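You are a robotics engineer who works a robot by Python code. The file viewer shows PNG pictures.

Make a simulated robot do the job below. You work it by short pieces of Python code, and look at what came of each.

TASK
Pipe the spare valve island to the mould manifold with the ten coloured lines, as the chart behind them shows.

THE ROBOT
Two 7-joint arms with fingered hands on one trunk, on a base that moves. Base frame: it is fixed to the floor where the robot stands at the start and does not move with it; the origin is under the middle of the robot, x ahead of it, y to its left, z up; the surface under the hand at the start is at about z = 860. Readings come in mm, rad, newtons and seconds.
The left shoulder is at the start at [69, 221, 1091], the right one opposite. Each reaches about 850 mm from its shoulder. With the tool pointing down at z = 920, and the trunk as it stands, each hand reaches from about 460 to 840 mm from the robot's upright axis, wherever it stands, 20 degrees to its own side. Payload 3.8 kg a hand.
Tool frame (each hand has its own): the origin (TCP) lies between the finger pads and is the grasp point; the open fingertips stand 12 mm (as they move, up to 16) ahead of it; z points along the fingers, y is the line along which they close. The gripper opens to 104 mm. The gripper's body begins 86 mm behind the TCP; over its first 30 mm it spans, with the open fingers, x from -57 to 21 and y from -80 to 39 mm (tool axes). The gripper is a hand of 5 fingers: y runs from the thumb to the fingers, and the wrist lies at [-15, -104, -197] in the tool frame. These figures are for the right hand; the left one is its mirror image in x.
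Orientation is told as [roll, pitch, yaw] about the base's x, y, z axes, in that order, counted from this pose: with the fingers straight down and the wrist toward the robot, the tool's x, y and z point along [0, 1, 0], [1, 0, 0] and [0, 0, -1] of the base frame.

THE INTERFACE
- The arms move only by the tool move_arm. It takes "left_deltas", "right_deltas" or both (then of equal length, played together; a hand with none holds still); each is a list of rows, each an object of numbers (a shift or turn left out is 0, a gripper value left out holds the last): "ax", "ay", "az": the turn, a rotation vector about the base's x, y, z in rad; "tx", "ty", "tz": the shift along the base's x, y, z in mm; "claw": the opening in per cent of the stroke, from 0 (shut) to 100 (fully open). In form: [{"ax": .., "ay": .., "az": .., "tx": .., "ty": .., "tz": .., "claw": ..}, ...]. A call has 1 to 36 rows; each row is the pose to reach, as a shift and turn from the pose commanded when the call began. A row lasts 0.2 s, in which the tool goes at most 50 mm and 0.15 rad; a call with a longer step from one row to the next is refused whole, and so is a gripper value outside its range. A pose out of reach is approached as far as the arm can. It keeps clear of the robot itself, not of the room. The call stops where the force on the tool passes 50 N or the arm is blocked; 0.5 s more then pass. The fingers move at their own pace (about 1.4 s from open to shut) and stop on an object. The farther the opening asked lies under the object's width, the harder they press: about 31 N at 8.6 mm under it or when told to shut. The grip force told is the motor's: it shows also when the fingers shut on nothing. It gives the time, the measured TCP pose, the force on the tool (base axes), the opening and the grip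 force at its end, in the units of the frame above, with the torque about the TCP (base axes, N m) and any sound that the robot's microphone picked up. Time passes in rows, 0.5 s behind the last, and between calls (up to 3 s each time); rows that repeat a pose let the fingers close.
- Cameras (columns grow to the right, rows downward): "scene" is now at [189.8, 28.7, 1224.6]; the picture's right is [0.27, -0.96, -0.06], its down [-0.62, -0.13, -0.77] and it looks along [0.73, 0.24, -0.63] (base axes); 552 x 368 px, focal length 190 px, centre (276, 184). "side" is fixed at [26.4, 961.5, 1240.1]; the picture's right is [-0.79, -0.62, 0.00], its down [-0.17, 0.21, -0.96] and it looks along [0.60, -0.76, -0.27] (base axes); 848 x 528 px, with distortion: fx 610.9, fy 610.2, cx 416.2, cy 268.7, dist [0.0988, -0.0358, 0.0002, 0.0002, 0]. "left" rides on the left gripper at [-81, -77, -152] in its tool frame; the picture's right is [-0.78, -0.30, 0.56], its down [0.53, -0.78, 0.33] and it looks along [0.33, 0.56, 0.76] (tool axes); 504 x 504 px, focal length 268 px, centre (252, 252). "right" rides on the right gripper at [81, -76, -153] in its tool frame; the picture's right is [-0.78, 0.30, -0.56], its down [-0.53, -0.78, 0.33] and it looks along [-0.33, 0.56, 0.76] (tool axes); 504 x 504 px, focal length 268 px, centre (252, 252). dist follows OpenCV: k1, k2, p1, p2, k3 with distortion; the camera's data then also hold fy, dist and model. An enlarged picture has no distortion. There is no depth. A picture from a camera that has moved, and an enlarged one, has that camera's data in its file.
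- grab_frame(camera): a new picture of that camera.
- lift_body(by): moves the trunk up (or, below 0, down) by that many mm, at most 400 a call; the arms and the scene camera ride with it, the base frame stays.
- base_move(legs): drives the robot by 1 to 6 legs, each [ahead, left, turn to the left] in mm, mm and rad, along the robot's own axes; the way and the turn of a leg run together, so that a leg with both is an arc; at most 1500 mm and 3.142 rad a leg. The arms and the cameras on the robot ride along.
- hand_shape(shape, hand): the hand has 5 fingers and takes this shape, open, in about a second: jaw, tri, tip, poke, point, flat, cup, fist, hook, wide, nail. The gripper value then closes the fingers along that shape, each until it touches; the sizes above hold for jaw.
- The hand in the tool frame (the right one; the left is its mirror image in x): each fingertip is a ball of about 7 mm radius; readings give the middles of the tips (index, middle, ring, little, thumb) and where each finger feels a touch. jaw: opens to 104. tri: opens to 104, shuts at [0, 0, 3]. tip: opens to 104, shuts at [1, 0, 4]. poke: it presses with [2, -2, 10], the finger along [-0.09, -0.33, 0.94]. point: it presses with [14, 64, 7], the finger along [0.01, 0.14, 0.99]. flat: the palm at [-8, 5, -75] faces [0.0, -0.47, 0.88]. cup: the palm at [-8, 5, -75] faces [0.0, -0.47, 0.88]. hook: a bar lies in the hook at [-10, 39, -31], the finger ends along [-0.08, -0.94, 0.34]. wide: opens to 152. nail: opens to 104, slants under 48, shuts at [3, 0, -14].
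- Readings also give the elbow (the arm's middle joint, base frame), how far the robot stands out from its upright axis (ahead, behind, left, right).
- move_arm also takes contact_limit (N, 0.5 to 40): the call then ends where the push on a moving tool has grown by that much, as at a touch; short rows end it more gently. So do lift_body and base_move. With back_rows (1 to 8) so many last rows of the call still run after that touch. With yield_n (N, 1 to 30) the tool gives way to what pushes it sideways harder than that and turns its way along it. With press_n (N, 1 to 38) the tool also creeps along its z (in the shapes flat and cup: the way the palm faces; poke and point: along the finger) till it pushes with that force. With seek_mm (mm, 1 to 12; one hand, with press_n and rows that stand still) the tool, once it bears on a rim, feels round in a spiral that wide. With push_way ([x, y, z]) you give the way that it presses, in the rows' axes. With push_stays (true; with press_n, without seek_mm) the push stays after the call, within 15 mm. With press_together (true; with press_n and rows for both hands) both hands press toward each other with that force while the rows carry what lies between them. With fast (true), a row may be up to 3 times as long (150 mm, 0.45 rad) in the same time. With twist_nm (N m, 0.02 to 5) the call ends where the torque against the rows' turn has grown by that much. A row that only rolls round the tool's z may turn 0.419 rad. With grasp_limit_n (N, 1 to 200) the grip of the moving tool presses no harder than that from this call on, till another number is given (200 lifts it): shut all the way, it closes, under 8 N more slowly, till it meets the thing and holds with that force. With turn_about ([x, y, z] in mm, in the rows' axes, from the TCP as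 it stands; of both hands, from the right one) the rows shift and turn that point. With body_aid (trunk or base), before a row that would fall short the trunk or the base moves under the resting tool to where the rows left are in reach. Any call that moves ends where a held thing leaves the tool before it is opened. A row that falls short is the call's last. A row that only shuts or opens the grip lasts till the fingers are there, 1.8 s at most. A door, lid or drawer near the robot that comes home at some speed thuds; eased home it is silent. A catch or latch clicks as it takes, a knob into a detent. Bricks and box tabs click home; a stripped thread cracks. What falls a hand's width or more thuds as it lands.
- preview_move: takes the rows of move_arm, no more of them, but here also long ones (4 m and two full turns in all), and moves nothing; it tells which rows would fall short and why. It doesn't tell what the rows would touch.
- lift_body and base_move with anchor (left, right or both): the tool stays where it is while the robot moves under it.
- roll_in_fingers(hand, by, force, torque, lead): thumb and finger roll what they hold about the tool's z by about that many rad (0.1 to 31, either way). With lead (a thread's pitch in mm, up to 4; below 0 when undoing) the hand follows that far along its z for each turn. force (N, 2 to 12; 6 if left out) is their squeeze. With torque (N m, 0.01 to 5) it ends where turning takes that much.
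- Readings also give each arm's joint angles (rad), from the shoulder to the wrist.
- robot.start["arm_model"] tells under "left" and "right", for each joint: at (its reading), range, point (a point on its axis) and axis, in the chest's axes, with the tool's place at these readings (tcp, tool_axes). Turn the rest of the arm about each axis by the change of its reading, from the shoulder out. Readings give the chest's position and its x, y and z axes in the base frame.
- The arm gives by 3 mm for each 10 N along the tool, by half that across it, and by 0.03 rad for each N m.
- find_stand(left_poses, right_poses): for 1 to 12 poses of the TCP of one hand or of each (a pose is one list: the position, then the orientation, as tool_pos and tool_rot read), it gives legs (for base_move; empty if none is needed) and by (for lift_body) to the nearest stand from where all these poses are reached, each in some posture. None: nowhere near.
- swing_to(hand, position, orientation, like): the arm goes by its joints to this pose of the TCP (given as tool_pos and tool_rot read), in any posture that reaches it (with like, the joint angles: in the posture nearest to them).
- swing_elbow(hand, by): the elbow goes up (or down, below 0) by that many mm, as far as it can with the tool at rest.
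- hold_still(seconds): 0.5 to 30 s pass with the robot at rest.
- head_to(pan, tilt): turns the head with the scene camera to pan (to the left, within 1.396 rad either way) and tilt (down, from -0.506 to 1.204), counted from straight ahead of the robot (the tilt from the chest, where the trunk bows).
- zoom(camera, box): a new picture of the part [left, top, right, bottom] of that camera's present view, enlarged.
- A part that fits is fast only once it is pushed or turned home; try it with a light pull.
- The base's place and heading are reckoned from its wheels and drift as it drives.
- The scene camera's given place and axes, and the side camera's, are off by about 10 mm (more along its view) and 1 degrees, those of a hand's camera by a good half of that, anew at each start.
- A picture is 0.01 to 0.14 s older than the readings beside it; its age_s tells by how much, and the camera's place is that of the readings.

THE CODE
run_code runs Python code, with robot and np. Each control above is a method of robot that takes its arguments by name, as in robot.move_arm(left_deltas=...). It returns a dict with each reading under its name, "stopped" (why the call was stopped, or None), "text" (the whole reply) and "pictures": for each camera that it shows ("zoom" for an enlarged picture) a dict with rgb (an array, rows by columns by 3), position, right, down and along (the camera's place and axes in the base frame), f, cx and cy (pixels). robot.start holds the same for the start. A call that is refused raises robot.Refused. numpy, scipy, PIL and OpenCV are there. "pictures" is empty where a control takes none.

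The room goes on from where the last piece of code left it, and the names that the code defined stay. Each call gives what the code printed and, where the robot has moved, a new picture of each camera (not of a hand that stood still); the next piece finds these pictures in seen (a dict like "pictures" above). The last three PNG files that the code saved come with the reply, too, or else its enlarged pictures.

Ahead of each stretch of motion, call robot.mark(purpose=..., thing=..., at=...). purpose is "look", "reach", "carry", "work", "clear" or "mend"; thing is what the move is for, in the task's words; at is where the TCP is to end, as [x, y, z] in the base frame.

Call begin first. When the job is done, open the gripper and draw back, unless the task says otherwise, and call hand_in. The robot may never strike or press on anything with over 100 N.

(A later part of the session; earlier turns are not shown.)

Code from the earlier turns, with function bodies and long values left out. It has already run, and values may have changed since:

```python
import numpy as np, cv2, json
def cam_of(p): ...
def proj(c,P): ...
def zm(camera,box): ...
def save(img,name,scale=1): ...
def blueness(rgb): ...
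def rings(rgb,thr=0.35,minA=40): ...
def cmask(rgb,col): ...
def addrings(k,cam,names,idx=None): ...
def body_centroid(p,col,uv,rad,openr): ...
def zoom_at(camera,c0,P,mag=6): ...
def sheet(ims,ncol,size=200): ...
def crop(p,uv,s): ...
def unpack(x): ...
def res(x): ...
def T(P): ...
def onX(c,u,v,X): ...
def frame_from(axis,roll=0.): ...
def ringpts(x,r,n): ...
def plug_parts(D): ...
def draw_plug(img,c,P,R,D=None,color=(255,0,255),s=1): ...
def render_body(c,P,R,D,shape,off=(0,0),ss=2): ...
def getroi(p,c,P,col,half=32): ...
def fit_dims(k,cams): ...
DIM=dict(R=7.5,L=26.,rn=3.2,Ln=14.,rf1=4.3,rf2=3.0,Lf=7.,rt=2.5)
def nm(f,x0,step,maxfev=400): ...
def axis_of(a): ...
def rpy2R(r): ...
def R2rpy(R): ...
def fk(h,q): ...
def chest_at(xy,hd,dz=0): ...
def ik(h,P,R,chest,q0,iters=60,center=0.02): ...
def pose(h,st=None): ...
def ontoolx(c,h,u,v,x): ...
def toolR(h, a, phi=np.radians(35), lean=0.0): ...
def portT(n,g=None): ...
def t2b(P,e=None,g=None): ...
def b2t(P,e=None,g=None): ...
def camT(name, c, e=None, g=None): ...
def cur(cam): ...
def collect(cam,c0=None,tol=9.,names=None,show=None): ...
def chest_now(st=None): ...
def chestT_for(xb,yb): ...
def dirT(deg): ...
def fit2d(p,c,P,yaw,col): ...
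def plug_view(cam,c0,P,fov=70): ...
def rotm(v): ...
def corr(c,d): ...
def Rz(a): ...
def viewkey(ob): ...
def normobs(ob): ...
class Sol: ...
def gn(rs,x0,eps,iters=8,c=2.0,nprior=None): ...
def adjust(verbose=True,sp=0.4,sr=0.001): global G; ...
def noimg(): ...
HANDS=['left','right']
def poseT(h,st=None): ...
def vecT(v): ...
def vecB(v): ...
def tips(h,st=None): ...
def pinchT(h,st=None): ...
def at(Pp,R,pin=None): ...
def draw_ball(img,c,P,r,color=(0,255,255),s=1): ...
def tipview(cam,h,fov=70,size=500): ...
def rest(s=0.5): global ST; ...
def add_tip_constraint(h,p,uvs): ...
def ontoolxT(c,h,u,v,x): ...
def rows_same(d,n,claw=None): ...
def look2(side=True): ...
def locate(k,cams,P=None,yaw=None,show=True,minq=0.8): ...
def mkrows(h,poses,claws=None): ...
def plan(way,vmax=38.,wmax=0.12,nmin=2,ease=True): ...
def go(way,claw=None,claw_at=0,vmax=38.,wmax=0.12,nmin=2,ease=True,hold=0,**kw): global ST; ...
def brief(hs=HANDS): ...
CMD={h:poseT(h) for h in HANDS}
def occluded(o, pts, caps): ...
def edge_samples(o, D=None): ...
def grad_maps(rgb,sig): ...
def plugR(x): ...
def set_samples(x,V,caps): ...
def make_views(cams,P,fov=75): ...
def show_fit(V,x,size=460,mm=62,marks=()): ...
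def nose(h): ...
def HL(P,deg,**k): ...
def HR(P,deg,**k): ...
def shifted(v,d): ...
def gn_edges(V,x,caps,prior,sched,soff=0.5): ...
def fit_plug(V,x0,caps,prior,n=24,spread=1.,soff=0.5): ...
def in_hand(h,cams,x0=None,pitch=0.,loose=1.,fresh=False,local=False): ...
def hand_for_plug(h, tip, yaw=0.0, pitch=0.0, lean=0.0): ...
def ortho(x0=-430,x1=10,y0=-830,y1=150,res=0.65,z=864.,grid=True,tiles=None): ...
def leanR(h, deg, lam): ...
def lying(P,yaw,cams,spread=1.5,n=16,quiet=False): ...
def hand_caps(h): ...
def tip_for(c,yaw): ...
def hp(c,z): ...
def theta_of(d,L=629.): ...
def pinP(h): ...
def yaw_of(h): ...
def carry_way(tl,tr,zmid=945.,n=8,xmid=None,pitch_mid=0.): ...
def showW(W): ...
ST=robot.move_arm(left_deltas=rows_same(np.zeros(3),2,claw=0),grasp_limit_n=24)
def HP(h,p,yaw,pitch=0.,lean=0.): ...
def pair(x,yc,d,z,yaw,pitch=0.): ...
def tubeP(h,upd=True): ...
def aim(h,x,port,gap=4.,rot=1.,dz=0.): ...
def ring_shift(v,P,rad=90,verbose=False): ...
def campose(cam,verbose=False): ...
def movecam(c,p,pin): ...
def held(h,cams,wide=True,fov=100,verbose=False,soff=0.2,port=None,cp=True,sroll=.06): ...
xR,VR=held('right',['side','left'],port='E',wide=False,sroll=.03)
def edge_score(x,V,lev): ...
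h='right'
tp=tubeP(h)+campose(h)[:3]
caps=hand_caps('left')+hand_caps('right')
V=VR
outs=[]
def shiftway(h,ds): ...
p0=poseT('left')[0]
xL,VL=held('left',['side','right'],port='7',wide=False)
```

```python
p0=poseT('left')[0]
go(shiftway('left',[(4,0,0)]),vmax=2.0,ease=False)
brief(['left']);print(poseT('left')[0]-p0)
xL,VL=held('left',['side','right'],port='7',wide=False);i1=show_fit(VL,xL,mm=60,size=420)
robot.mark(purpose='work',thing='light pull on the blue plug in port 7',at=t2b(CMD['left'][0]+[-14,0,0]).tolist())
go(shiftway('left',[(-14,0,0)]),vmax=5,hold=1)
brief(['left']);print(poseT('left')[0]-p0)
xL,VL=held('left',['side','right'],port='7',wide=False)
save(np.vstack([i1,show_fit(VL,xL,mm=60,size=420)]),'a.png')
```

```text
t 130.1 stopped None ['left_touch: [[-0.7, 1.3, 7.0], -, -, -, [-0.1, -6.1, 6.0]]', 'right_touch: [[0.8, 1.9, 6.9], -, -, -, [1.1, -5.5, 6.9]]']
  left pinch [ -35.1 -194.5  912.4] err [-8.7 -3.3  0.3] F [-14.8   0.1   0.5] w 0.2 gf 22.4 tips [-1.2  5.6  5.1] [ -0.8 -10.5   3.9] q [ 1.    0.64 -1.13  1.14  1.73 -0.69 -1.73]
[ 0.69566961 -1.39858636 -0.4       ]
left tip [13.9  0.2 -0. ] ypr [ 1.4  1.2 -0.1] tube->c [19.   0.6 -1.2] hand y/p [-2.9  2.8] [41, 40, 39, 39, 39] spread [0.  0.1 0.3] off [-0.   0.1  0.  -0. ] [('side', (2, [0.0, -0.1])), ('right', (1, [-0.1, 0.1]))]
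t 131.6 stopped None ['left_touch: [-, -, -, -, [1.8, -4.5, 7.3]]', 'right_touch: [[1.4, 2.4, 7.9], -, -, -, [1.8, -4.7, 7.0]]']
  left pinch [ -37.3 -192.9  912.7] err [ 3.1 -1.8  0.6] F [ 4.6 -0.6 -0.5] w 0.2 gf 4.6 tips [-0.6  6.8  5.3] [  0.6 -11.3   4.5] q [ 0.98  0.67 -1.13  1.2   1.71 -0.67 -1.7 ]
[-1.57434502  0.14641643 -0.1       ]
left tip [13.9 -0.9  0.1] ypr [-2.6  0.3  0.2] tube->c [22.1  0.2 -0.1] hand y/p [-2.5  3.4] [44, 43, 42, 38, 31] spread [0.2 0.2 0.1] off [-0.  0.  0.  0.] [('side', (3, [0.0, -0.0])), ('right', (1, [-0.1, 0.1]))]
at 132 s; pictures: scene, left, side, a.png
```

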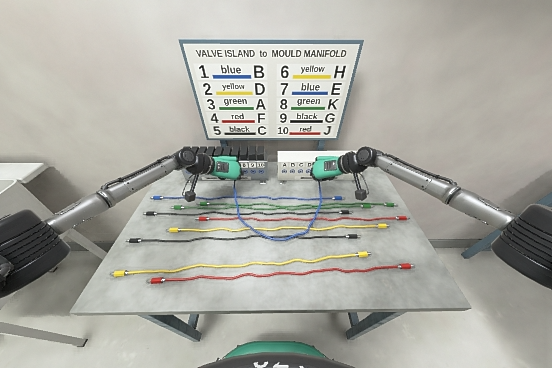

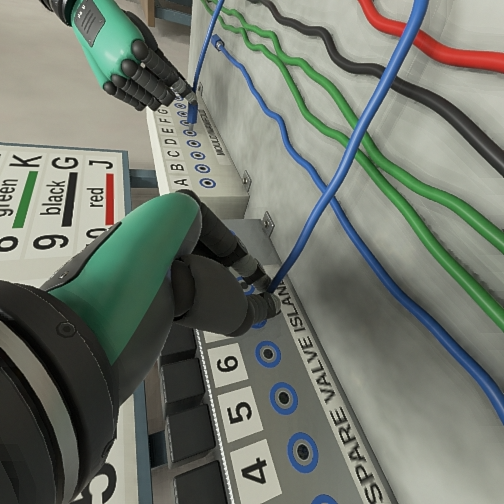

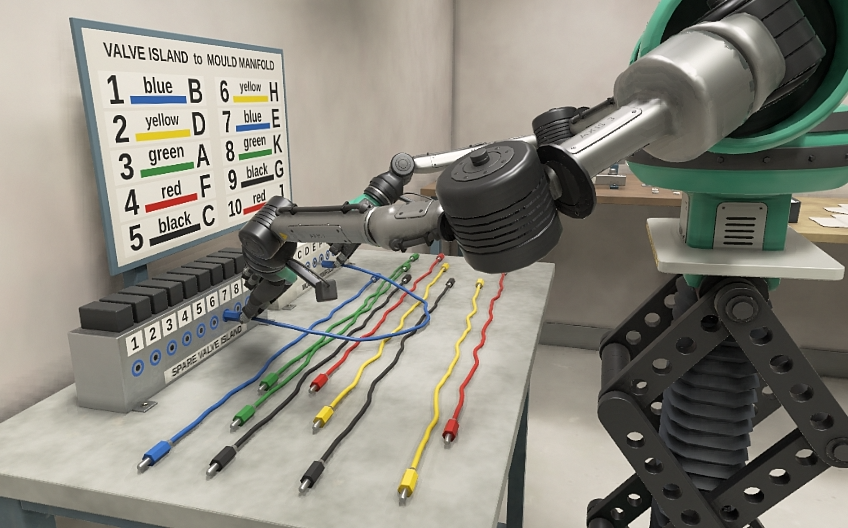

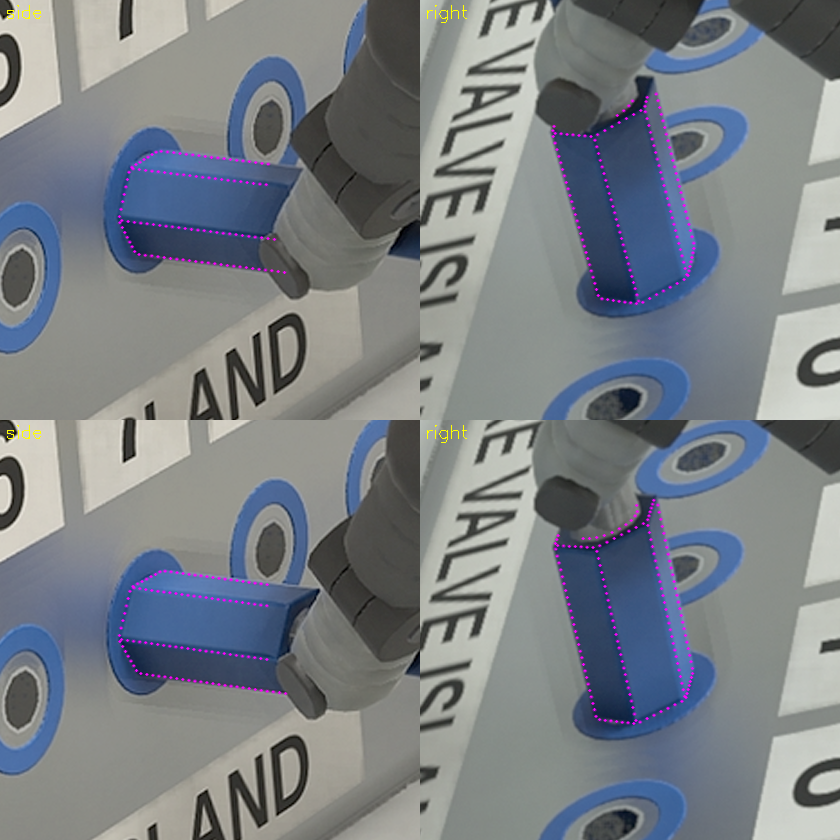

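```python
go(shiftway('left',[(3,1.5,0)]),claw={'left':9},nmin=2)
robot.mark(purpose='work',thing='blue plug into port E',at=t2b(CMD['right'][0]+[19,0,0]).tolist())
p0=poseT('right')[0]
go(shiftway('right',[(17,0,0)]),vmax=2.5,ease=False,contact_limit=3.5)
brief();print(poseT('right')[0]-p0)
xR,VR=held('right',['side','left'],port='E',wide=False)
save(show_fit(VR,xR,mm=60,marks=[portT('E')],size=520),'a.png')
```

```text
t 134.3 stopped stopped in row 6 (right hand): the force on the tool changed by as much as was asked; the commanded pose now lies on the row's line, as far along as the tool got ['right_touch: [[1.1, 2.0, 7.5], -, -, -, [1.0, -4.3, 7.8]]', "stopped in row 6 (right hand): the force on the tool changed by as much as was asked; the commanded pose now lies on the row's line, as far along as the tool got"]
  left pinch [ -38.3 -190.1  912.2] err [-0.9 -0.5  0.1] F [-1.  -0.5 -0.1] w 10.3 gf 0.1 tips [-0.6 12.8  2.8] [ -0.4 -12.3   2.8] q [ 0.98  0.67 -1.13  1.18  1.71 -0.67 -1.72]
  right pinch [ -42.8 -507.6  913.8] err [0. 0. 0.] F [ 0.7 -0.5 -0.7] w 0.1 gf 5.3 tips [0.8 6.9 5.7] [ 0.  -9.7  3.9] q [ 1.06  0.65 -1.22  1.17  1.66 -0.68 -1.49]
[10.11245642 -2.59195393 -0.3       ]
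right tip [ 6.8 -2.9 -1.2] ypr [-1.9  0.2  9. ] tube->c [23.2  0.5 -2.4] hand y/p [-4.9 -2.5] [60, 59, 53, 53, 30] spread [0.1 0.6 0.2] off [-0.   0.   0.1  0. ] [('side', (0, None)), ('left', (2, [0.0, -0.0]))]
at 134 s; pictures: scene, right, left, side, a.png
```

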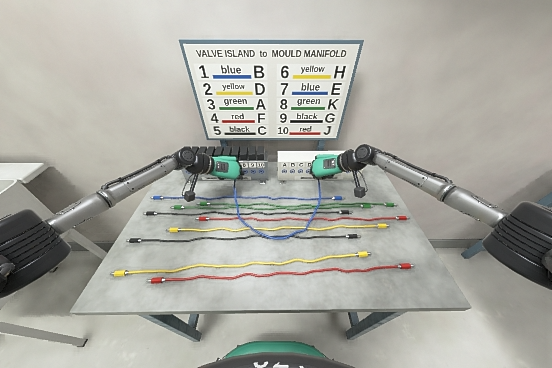

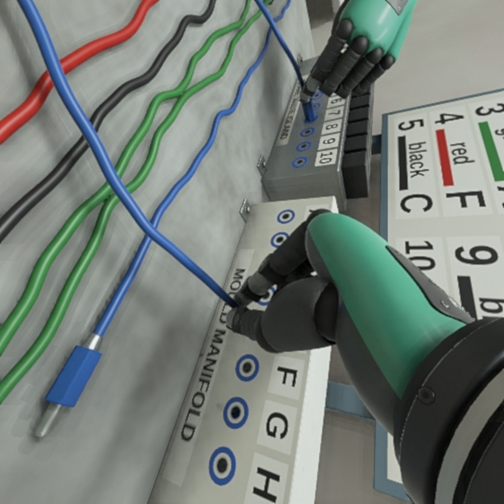

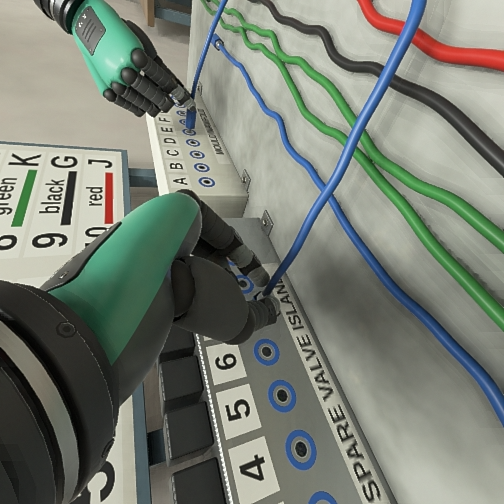

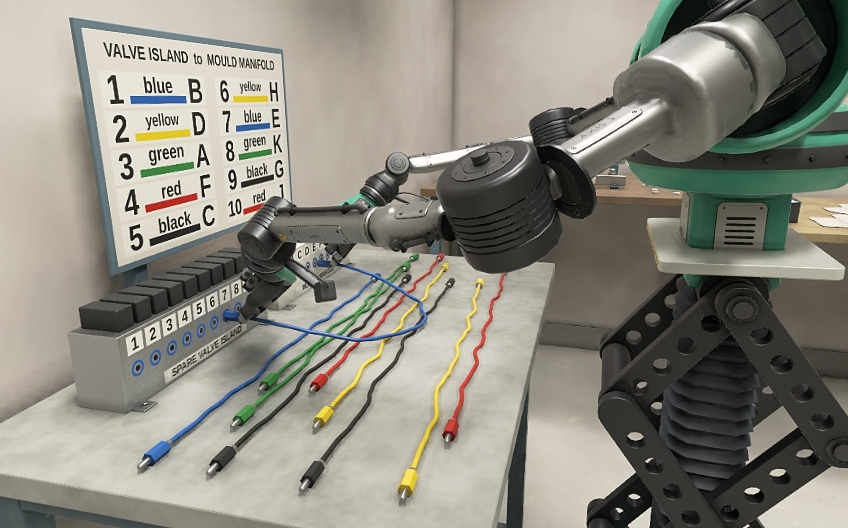

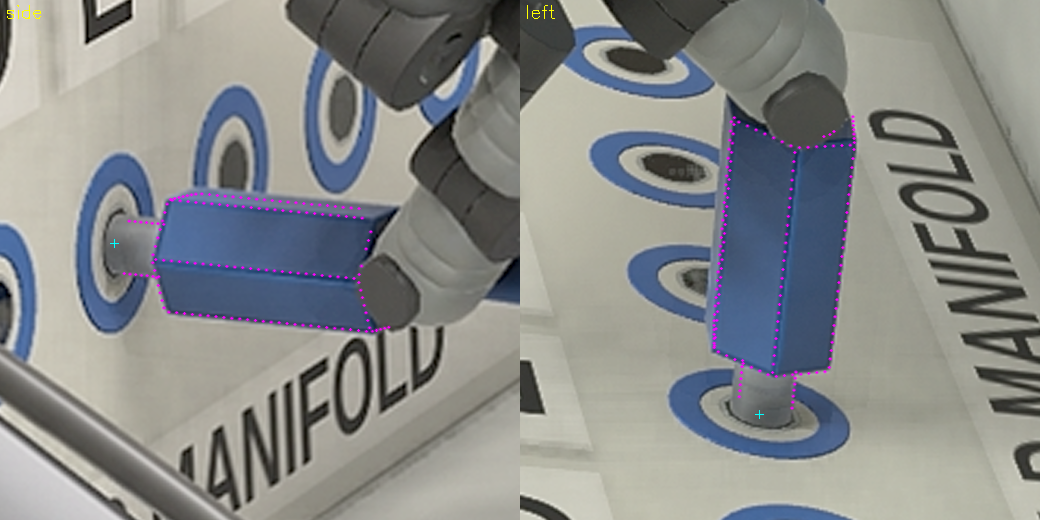

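```python
CAL=[('E',VR)]
def heard(): return [l for l in ST['text'].split('\n') if l.startswith('heard')]
p0=poseT('right')[0]
go(shiftway('right',[(20,1.5,0)]),vmax=3.0,ease=False)
brief(['right']);print(poseT('right')[0]-p0,heard())
xR,VR=held('right',['side','left'],port='E',wide=False);i1=show_fit(VR,xR,mm=60,size=420)
save(i1,'a.png')
```

```text
t 135.9 stopped None ['right_touch: [[0.3, 2.0, 6.4], -, -, -, [4.3, -6.5, 7.4]]']
  right pinch [ -32.7 -503.2  915.1] err [-9.9  2.9  1.4] F [-17.1  -1.8   2.8] w 0.1 gf 5.1 tips [1.5 3.3 4.3] [  5.2 -10.6   5.5] q [ 1.08  0.59 -1.2   1.06  1.69 -0.72 -1.54]
[10.1269507   4.39373071  1.4       ] []
right tip [15.1  0.7 -0.4] ypr [-2.1  1.5 14.3] tube->c [22.3  0.2 -3.3] hand y/p [-4.6 -3.1] [15, 12, 12, 12, 7] spread [0.2 0.2 0.3] off [ 0.  -0.   0.1  0. ] [('side', (0, None)), ('left', (2, [0.0, 0.0]))]
at 136 s; pictures: scene, right, side, a.png
```

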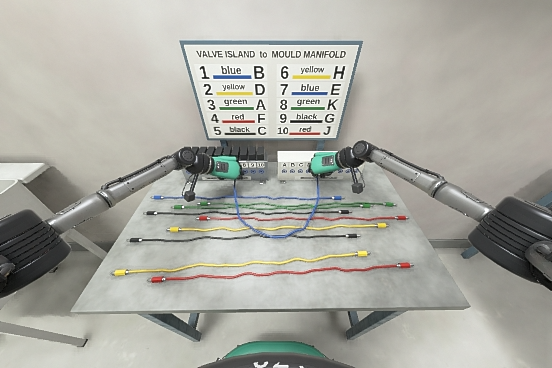

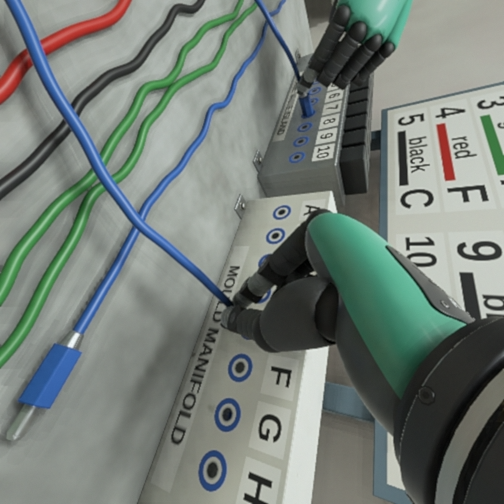

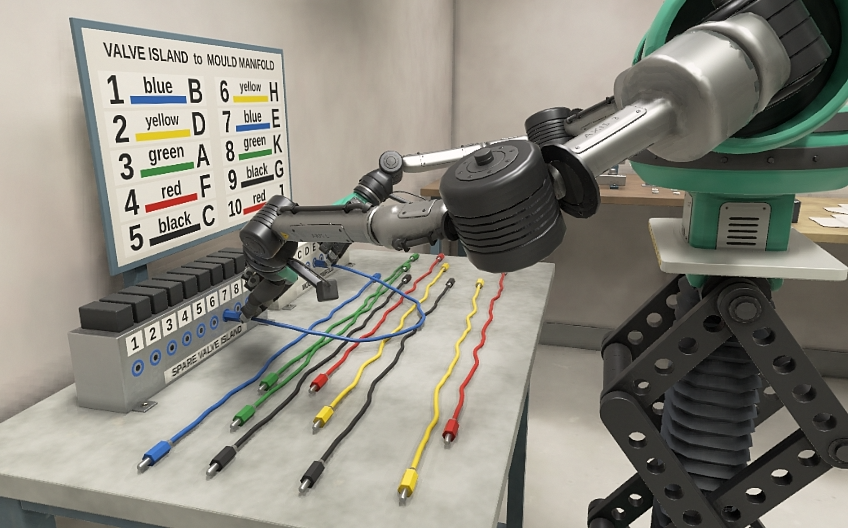

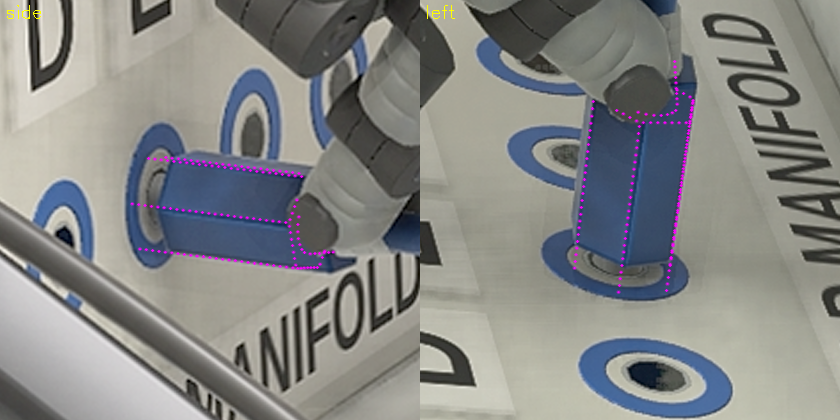

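```python
ims=[]
for cam in ['side','left','right','scene']:
    p,c=plug_view(cam,cam_of(cur(cam)),portT('E')+[-25,0,0],70);im=p['rgb'].copy();P,R=poseT('right')
    s=600/im.shape[0];im=cv2.resize(im,None,fx=s,fy=s,interpolation=cv2.INTER_CUBIC);im=(255*(im/255.)**.75).astype(np.uint8)
    w0=(im.shape[1]-600)//2;ims.append(im[:,w0:w0+600])
save(np.vstack([np.hstack(ims[:2]),np.hstack(ims[2:])]),'a.png')
print(campose('right',True))
P,R=poseT('right');print([np.round(P+R@t+campose('right')[:3]-portT('E'),1) for t in tips('right')])
print(ST['text'][-1500:])
```

```text
[-1.85417426 -1.25616966  0.37042831 -0.00076753 -0.00011635 -0.00350051]
[array([-35.1,   6.6,   3.9]), array([-38.7,  -7.1,   1. ])]
time: 135.9
left_tool_pos: [765.0, 424.7, 917.0]
left_tool_rot: [0.672, 0.004, -1.202]
left_wrist_force: [0.3, -0.5, -0.6]
left_moment: [0.0, 0.02, 0.01]
left_grip_width: 10.3
left_gripper_force: 0.0
left_shape: tip
left_fingertips: [[-0.6, 12.8, 2.8], [8.4, -3.0, -46.8], [25.1, -7.5, -56.2], [37.4, -8.0, -61.8], [-0.4, -12.3, 2.8]]
left_joint angles: [0.984, 0.667, -1.127, 1.185, 1.714, -0.672, -1.716]
left_elbow: [303.4, 471.5, 1142.5]
right_tool_pos: [898.1, 142.1, 918.2]
right_tool_rot: [-0.556, 0.002, 1.905]
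right_wrist_force: [-14.9, -8.5, 2.8]
right_moment: [-0.13, 0.13, 0.04]
right_grip_width: 0.1
right_gripper_force: 5.1
right_shape: tip
right_fingertips: [[1.5, 3.3, 4.3], [-9.8, -3.9, -50.8], [-25.5, -6.6, -58.5], [-35.7, -7.0, -65.0], [5.2, -10.6, 5.5]]
right_touch: [[0.3, 2.0, 6.4], -, -, -, [4.3, -6.5, 7.4]]
right_joint angles: [1.079, 0.586, -1.196, 1.063, 1.688, -0.724, -1.543]
right_elbow: [609.9, -203.9, 1152.9]
right joints allow a turn about the tool's z of: [0.349, -0.873]
trunk travel left (down, up): [-346.0, 110.0]
robot x, y, heading: [237.9, 31.7, 0.401]
stands out: [677.0, 390.0, 455.0, 433.0]
chest position: [218.6, 22.8, 1276.6]
chest axes: [[0.9215, 0.3872, -0.0307], [-0.3874, 0.9219, 0.0], [0.0283, 0.0119, 0.9995]]
head pan, tilt: [0.0, 0.749]
at 136 s; pictures: a.png
```

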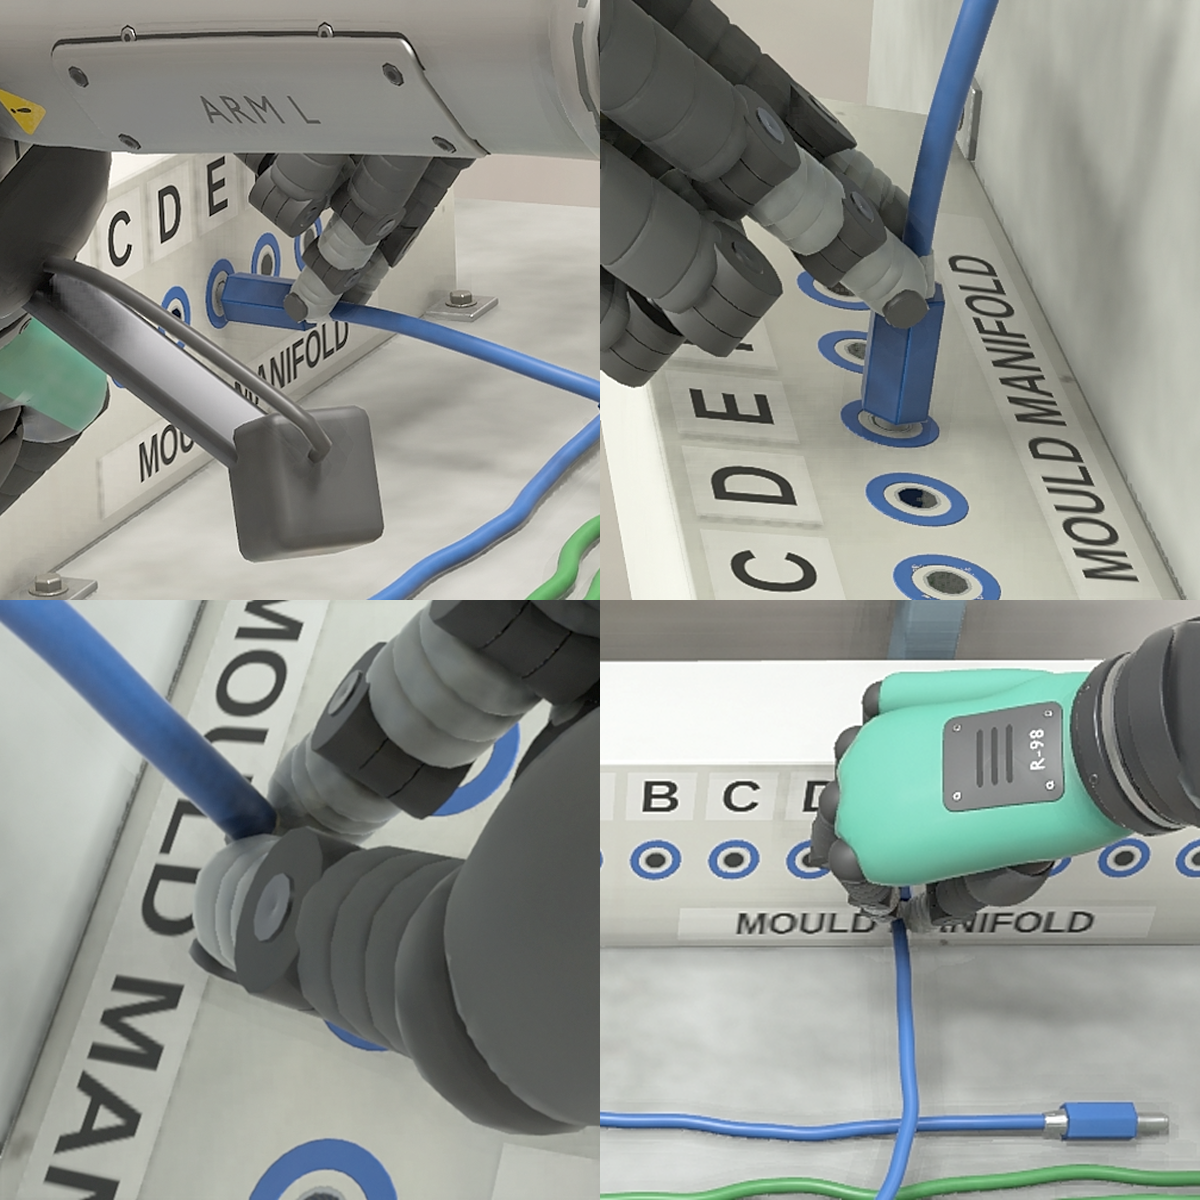

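```python
robot.mark(purpose='work',thing='blue plug into port E',at=t2b(HR(portT('E')+[-32,1.5,1.2],0)[0]).tolist())
P,R=CMD['right']
pE=portT('E')
go({'right':[(P+[-13,-1,0],R),HR(pE+[-40,1.8,2.2],-1.5)]},claw={'right':7},claw_at=2,vmax=5,nmin=5)
brief(['right'])
ST=robot.move_arm(right_deltas=rows_same(np.zeros(3),1,claw=0),grasp_limit_n=40)
brief(['right'])
P,R=poseT('right');print([np.round(P+R@t+campose('right')[:3]-portT('E'),1) for t in tips('right')])
def four(h,port,cams=('side','left','right','scene'),off=-22,sz=480):
    ims=[]
    for cam in cams:
        v=plug_view(cam,cam_of(cur(cam)),portT(port)+[off,0,0],60)
        if v is None: ims.append(np.zeros((sz,sz,3),np.uint8));continue
        p,c=v;pxmm=c['f']/((portT(port)-c['position'])@c['along']);s=sz/(75*pxmm);uv0=proj(c,portT(port)+[off,0,0])
        M=np.array([[s,0,sz/2-s*uv0[0]],[0,s,sz/2-s*uv0[1]]]);im=cv2.warpAffine(p['rgb'],M,(sz,sz),flags=cv2.INTER_CUBIC)
        im=(255*(im/255.)**.75).astype(np.uint8);cv2.putText(im,cam+' '+port,(5,18),0,.6,(255,255,0),1);ims.append(im)
    return np.hstack(ims)
save(four('right','E',('side','left','scene')),'a.png')
```

```text
t 137.3 stopped None []
  right pinch [ -40.5 -504.1  912.2] err [-0.5  1.4 -0.2] F [-0.5  0.6  0.6] w 8.7 gf 0.0 tips [ 0.7 11.3  3.9] [ -0.4 -12.4   2.2] q [ 1.03  0.64 -1.17  1.15  1.7  -0.7  -1.62]
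t 138.1 stopped None ['left_mean force: [-0.11, -0.36, -0.15]', 'right_mean force: [-0.27, -0.68, 0.91]', 'right_touch: [-, -, -, -, [-0.8, -7.5, 8.1]]']
  right pinch [ -40.7 -503.9  912.6] err [-0.7  1.6  0.2] F [ 0.2 -0.1 -0.5] w 0.0 gf 0.1 tips [2.6 4.1 4. ] [ -0.1 -12.1   3.5] q [ 1.03  0.64 -1.17  1.15  1.7  -0.7  -1.62]
[array([-45. ,   6.1,   0.4]), array([-43.5, -10.1,   2.3])]
at 138 s; pictures: scene, right, side, a.png
```

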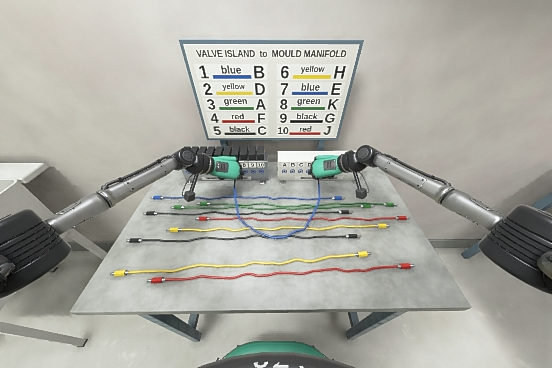

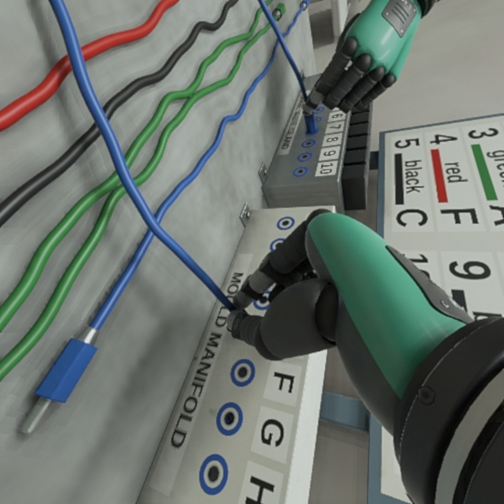

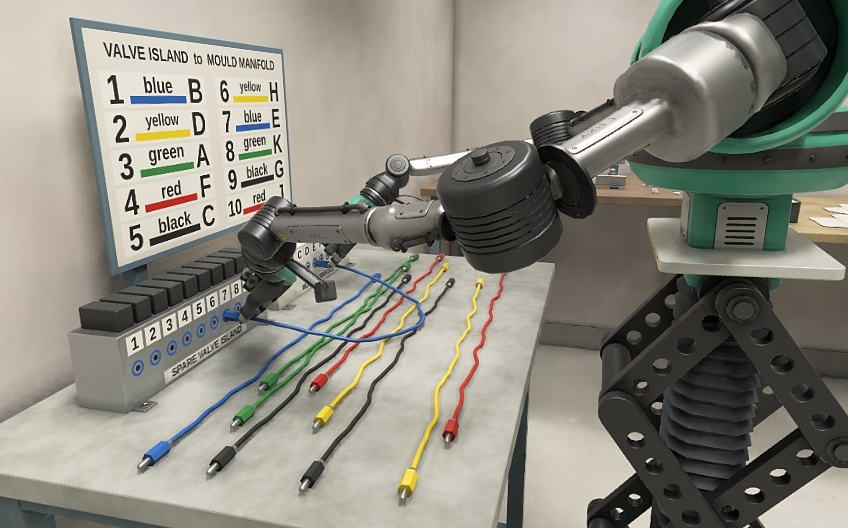

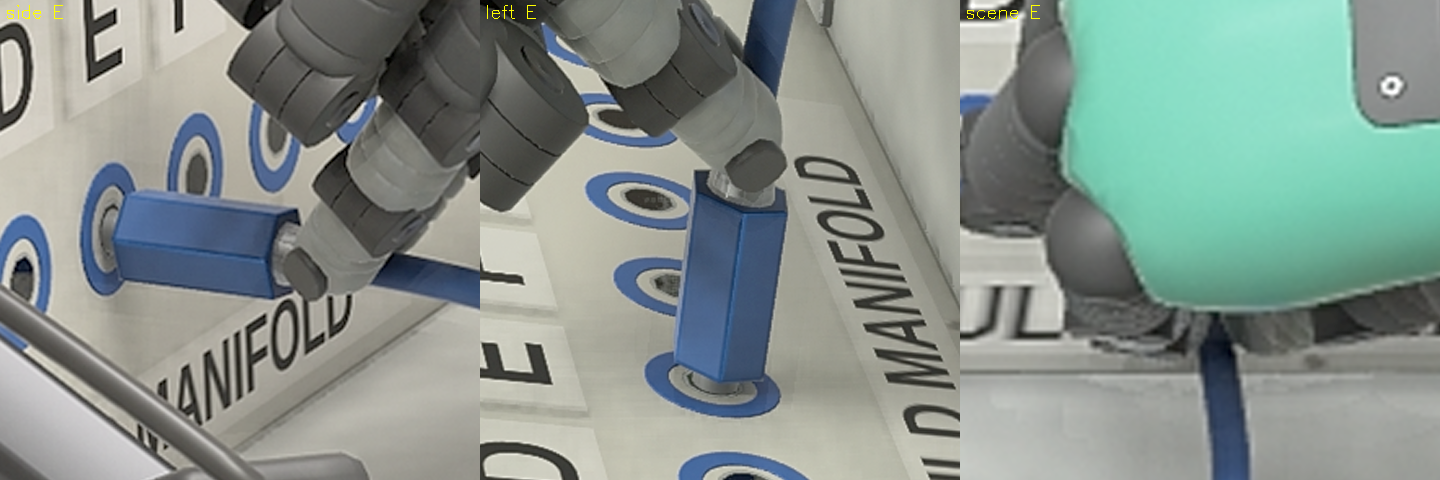

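```python
p0=poseT('right')[0]
go(shiftway('right',[(6,-1,-1.2),(11,-1.5,-1.5),(23,-4.5,-2)]),vmax=3.5,ease=False)
brief(['right']);print(poseT('right')[0]-p0,heard())
P,R=poseT('right');print([np.round(P+R@t+campose('right')[:3]-portT('E'),1) for t in tips('right')])
save(four('right','E',('side','left','scene')),'a.png')
```

```text
t 139.7 stopped None ['right_touch: [[0.6, 0.5, 6.6], -, -, -, [3.3, -8.5, 7.2]]']
  right pinch [ -30.5 -504.   915.7] err [-13.4   6.    5.3] F [-26.6   1.    8.4] w 0.0 gf 5.4 tips [ 3.1 -2.3  2.3] [  3.7 -11.5   2.5] q [ 1.05  0.57 -1.14  1.02  1.74 -0.75 -1.69]
[10.30645082 -0.16453428  3.1       ] []
[array([-35.5,   0.5,   4.5]), array([-36.1,  -8.7,   3.9])]
at 140 s; pictures: scene, right, left, side, a.png
```

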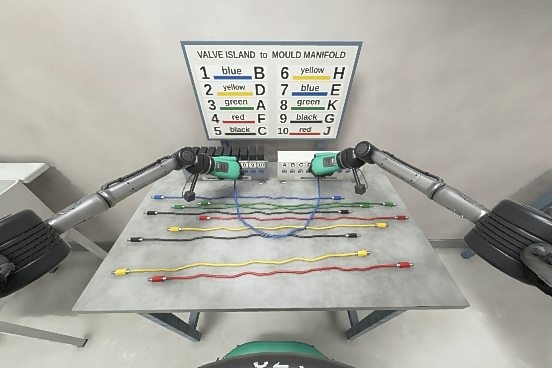

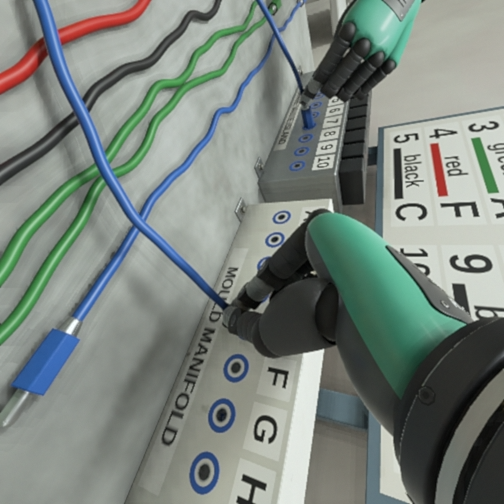

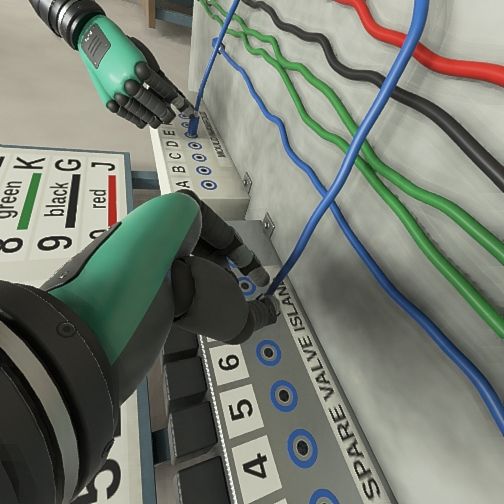

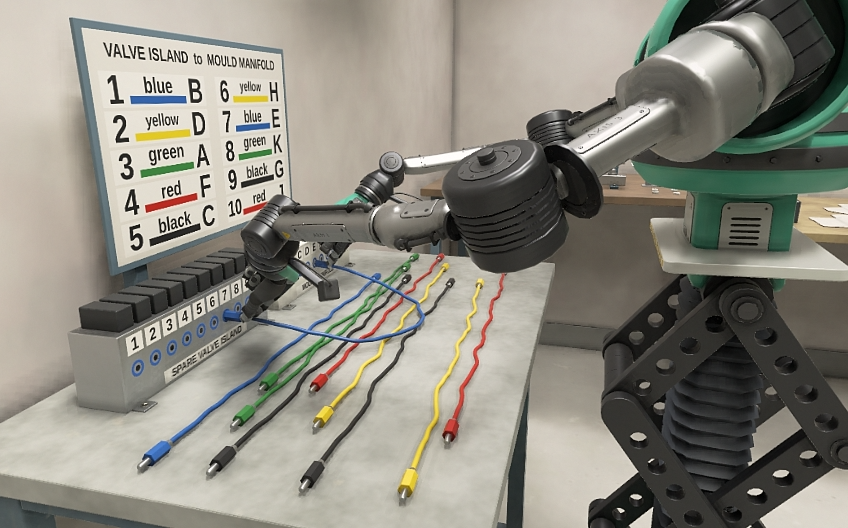

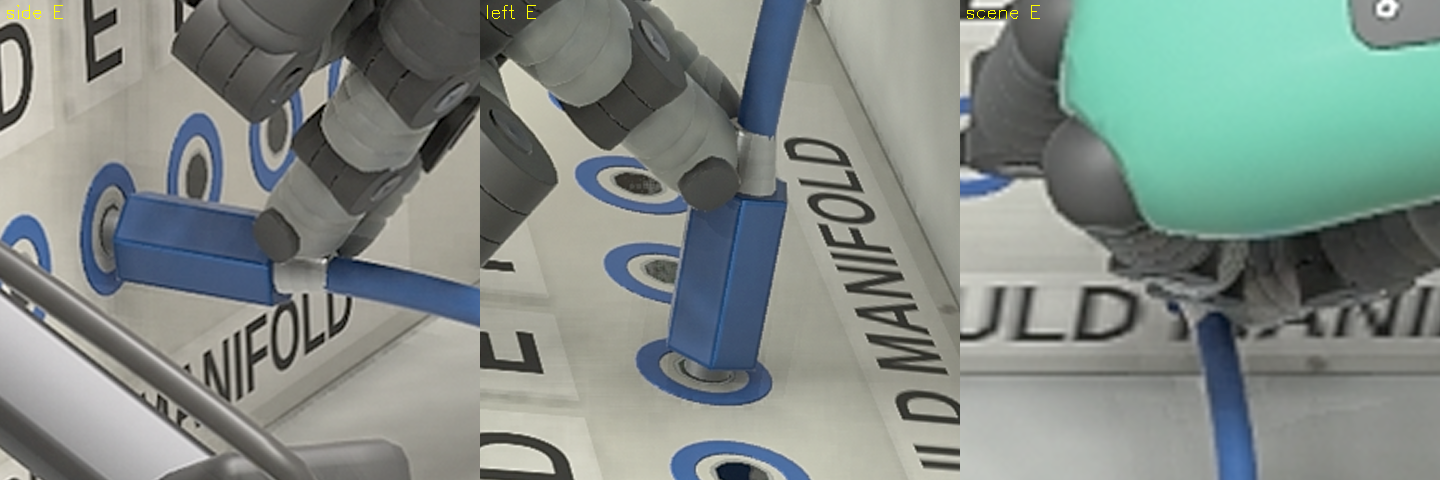

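```python
robot.mark(purpose='mend',thing='blue plug in port E',at=t2b(HR(pE+[-38,0.5,-1],0)[0]).tolist())
P,R=CMD['right']
go({'right':[(P+[-17,3,4],R),HR(pE+[-39,0.8,4],0)]},vmax=6,nmin=3)
go({'right':[HR(pE+[-38.5,0.8,3],0),HR(pE+[-38,0.8,-1.0],0)]},claw={'right':9},vmax=1.5,nmin=4)
brief(['right'])
P,R=poseT('right');print([np.round(P+R@t+campose('right')[:3]-portT('E'),1) for t in tips('right')])
save(four('right','E',('side','left','scene')),'a.png')
```

```text
t 142.8 stopped None ['right_touch: [-, -, -, -, [-0.3, -5.8, 5.7]]']
  right pinch [ -38.8 -505.4  910.4] err [-0.8  1.1  1.1] F [0.4 0.2 0.5] w 8.7 gf 0.0 tips [ 0.7 12.3  4.1] [ -0.2 -13.3   2.8] q [ 1.02  0.62 -1.13  1.11  1.72 -0.73 -1.69]
[array([-40.2,  14.6,   1.8]), array([-40.1, -11. ,   3.4])]
at 143 s; pictures: scene, right, left, side, a.png
```

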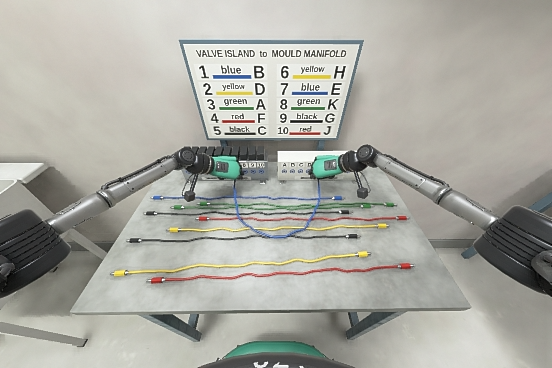

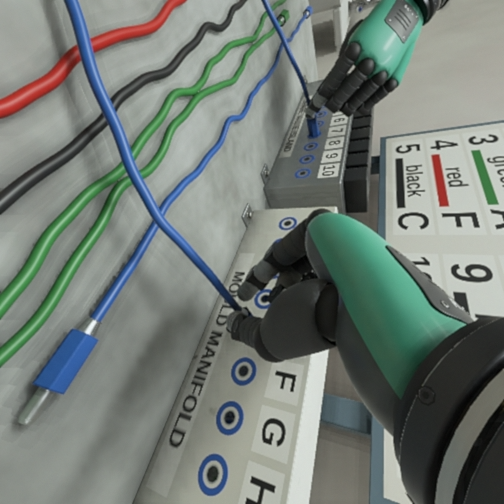

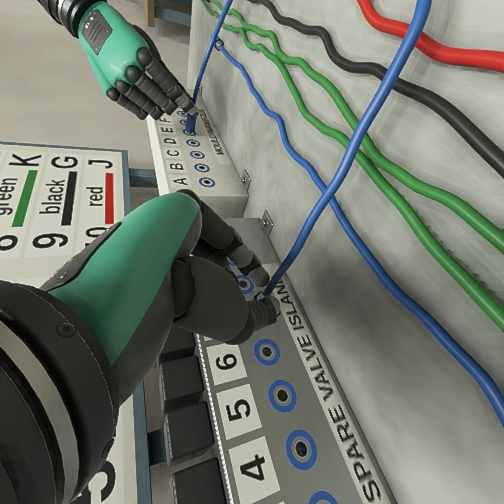

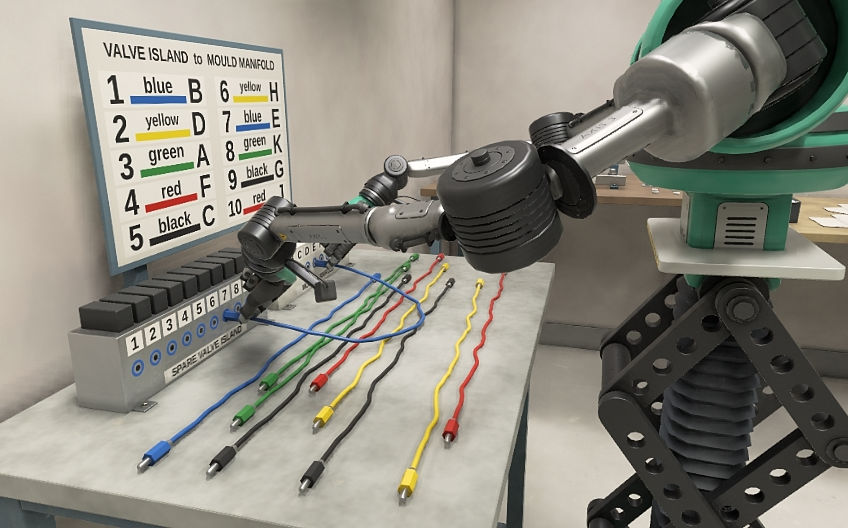

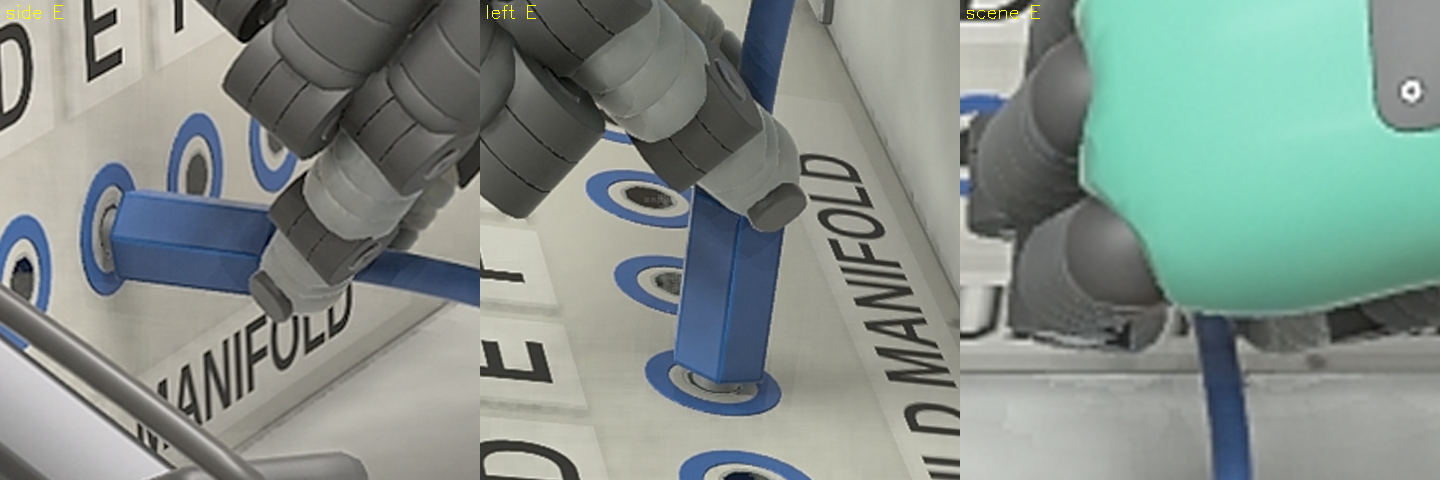

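```python
def tipsrel(h,port):
    P,R=poseT(h);return np.array([P+R@t+campose(h)[:3]-portT(port) for t in tips(h)])
def four(h,port,cams=('side','left','right','scene'),off=-22,sz=480,balls=True):
    ims=[];T_=tipsrel(h,port)+portT(port)
    for cam in cams:
        v=plug_view(cam,cam_of(cur(cam)),portT(port)+[off,0,0],90)
        if v is None: ims.append(np.zeros((sz,sz,3),np.uint8));continue
        p,c=v;pxmm=c['f']/((portT(port)-c['position'])@c['along']);s=sz/(75*pxmm)
        if cam in HANDS: c=movecam(c,campose(cam),pinchT(cam))
        uv0=proj(c,portT(port)+[off,0,0])
        M=np.array([[s,0,sz/2-s*uv0[0]+.5*s-.5],[0,s,sz/2-s*uv0[1]+.5*s-.5]]);im=cv2.warpAffine(p['rgb'],M,(sz,sz),flags=cv2.INTER_CUBIC)
        im=(255*(im/255.)**.75).astype(np.uint8);cv2.putText(im,cam+' '+port,(5,18),0,.6,(255,255,0),1)
        if balls:
            for t in T_:
                q=(proj(c,t)-uv0)*s+sz/2;cv2.circle(im,(int(q[0]),int(q[1])),int(7*s*c['f']/((t-c['position'])@c['along'])),(0,255,255),1,cv2.LINE_AA)
            for xx in(0,-26,-33,-45):
                q=(proj(c,portT(port)+[xx,0,0])-uv0)*s+sz/2;cv2.drawMarker(im,(int(q[0]),int(q[1])),(255,0,255),cv2.MARKER_CROSS,7,1)
        ims.append(im)
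    return np.hstack(ims)
i0=four('right','E',('side','left','right'))
go(shiftway('right',[(1.0,-1.5,-3.5)]),nmin=2)
print(np.round(tipsrel('right','E'),1))
ST=robot.move_arm(right_deltas=rows_same(np.zeros(3),1,claw=0)+rows_same(np.zeros(3),1),grasp_limit_n=12)
brief(['right']);print(np.round(tipsrel('right','E'),1))
save(np.vstack([i0,four('right','E',('side','left','right'))]),'a.png')
```

```text
[[-41.2  12.9  -4.3]
 [-41.1 -12.7  -2.7]]
t 145.1 stopped None ['left_mean force: [-0.12, -0.01, 0.15]', 'right_mean force: [-0.94, -1.1, 0.3]', 'right_touch: [[-1.5, 3.0, 5.0], -, -, -, [-3.0, -3.2, 4.1]]']
  right pinch [ -38.2 -506.9  906.7] err [-1.2  1.1  0.9] F [-6.2 -1.9 -0.1] w 0.1 gf 11.9 tips [2.3 5.6 4.5] [-1.1 -8.8  3.1] q [ 1.01  0.61 -1.13  1.1   1.73 -0.73 -1.71]
[[-39.2   4.4  -4.5]
 [-37.2 -10.   -1.4]]
at 145 s; pictures: scene, right, side, a.png
```

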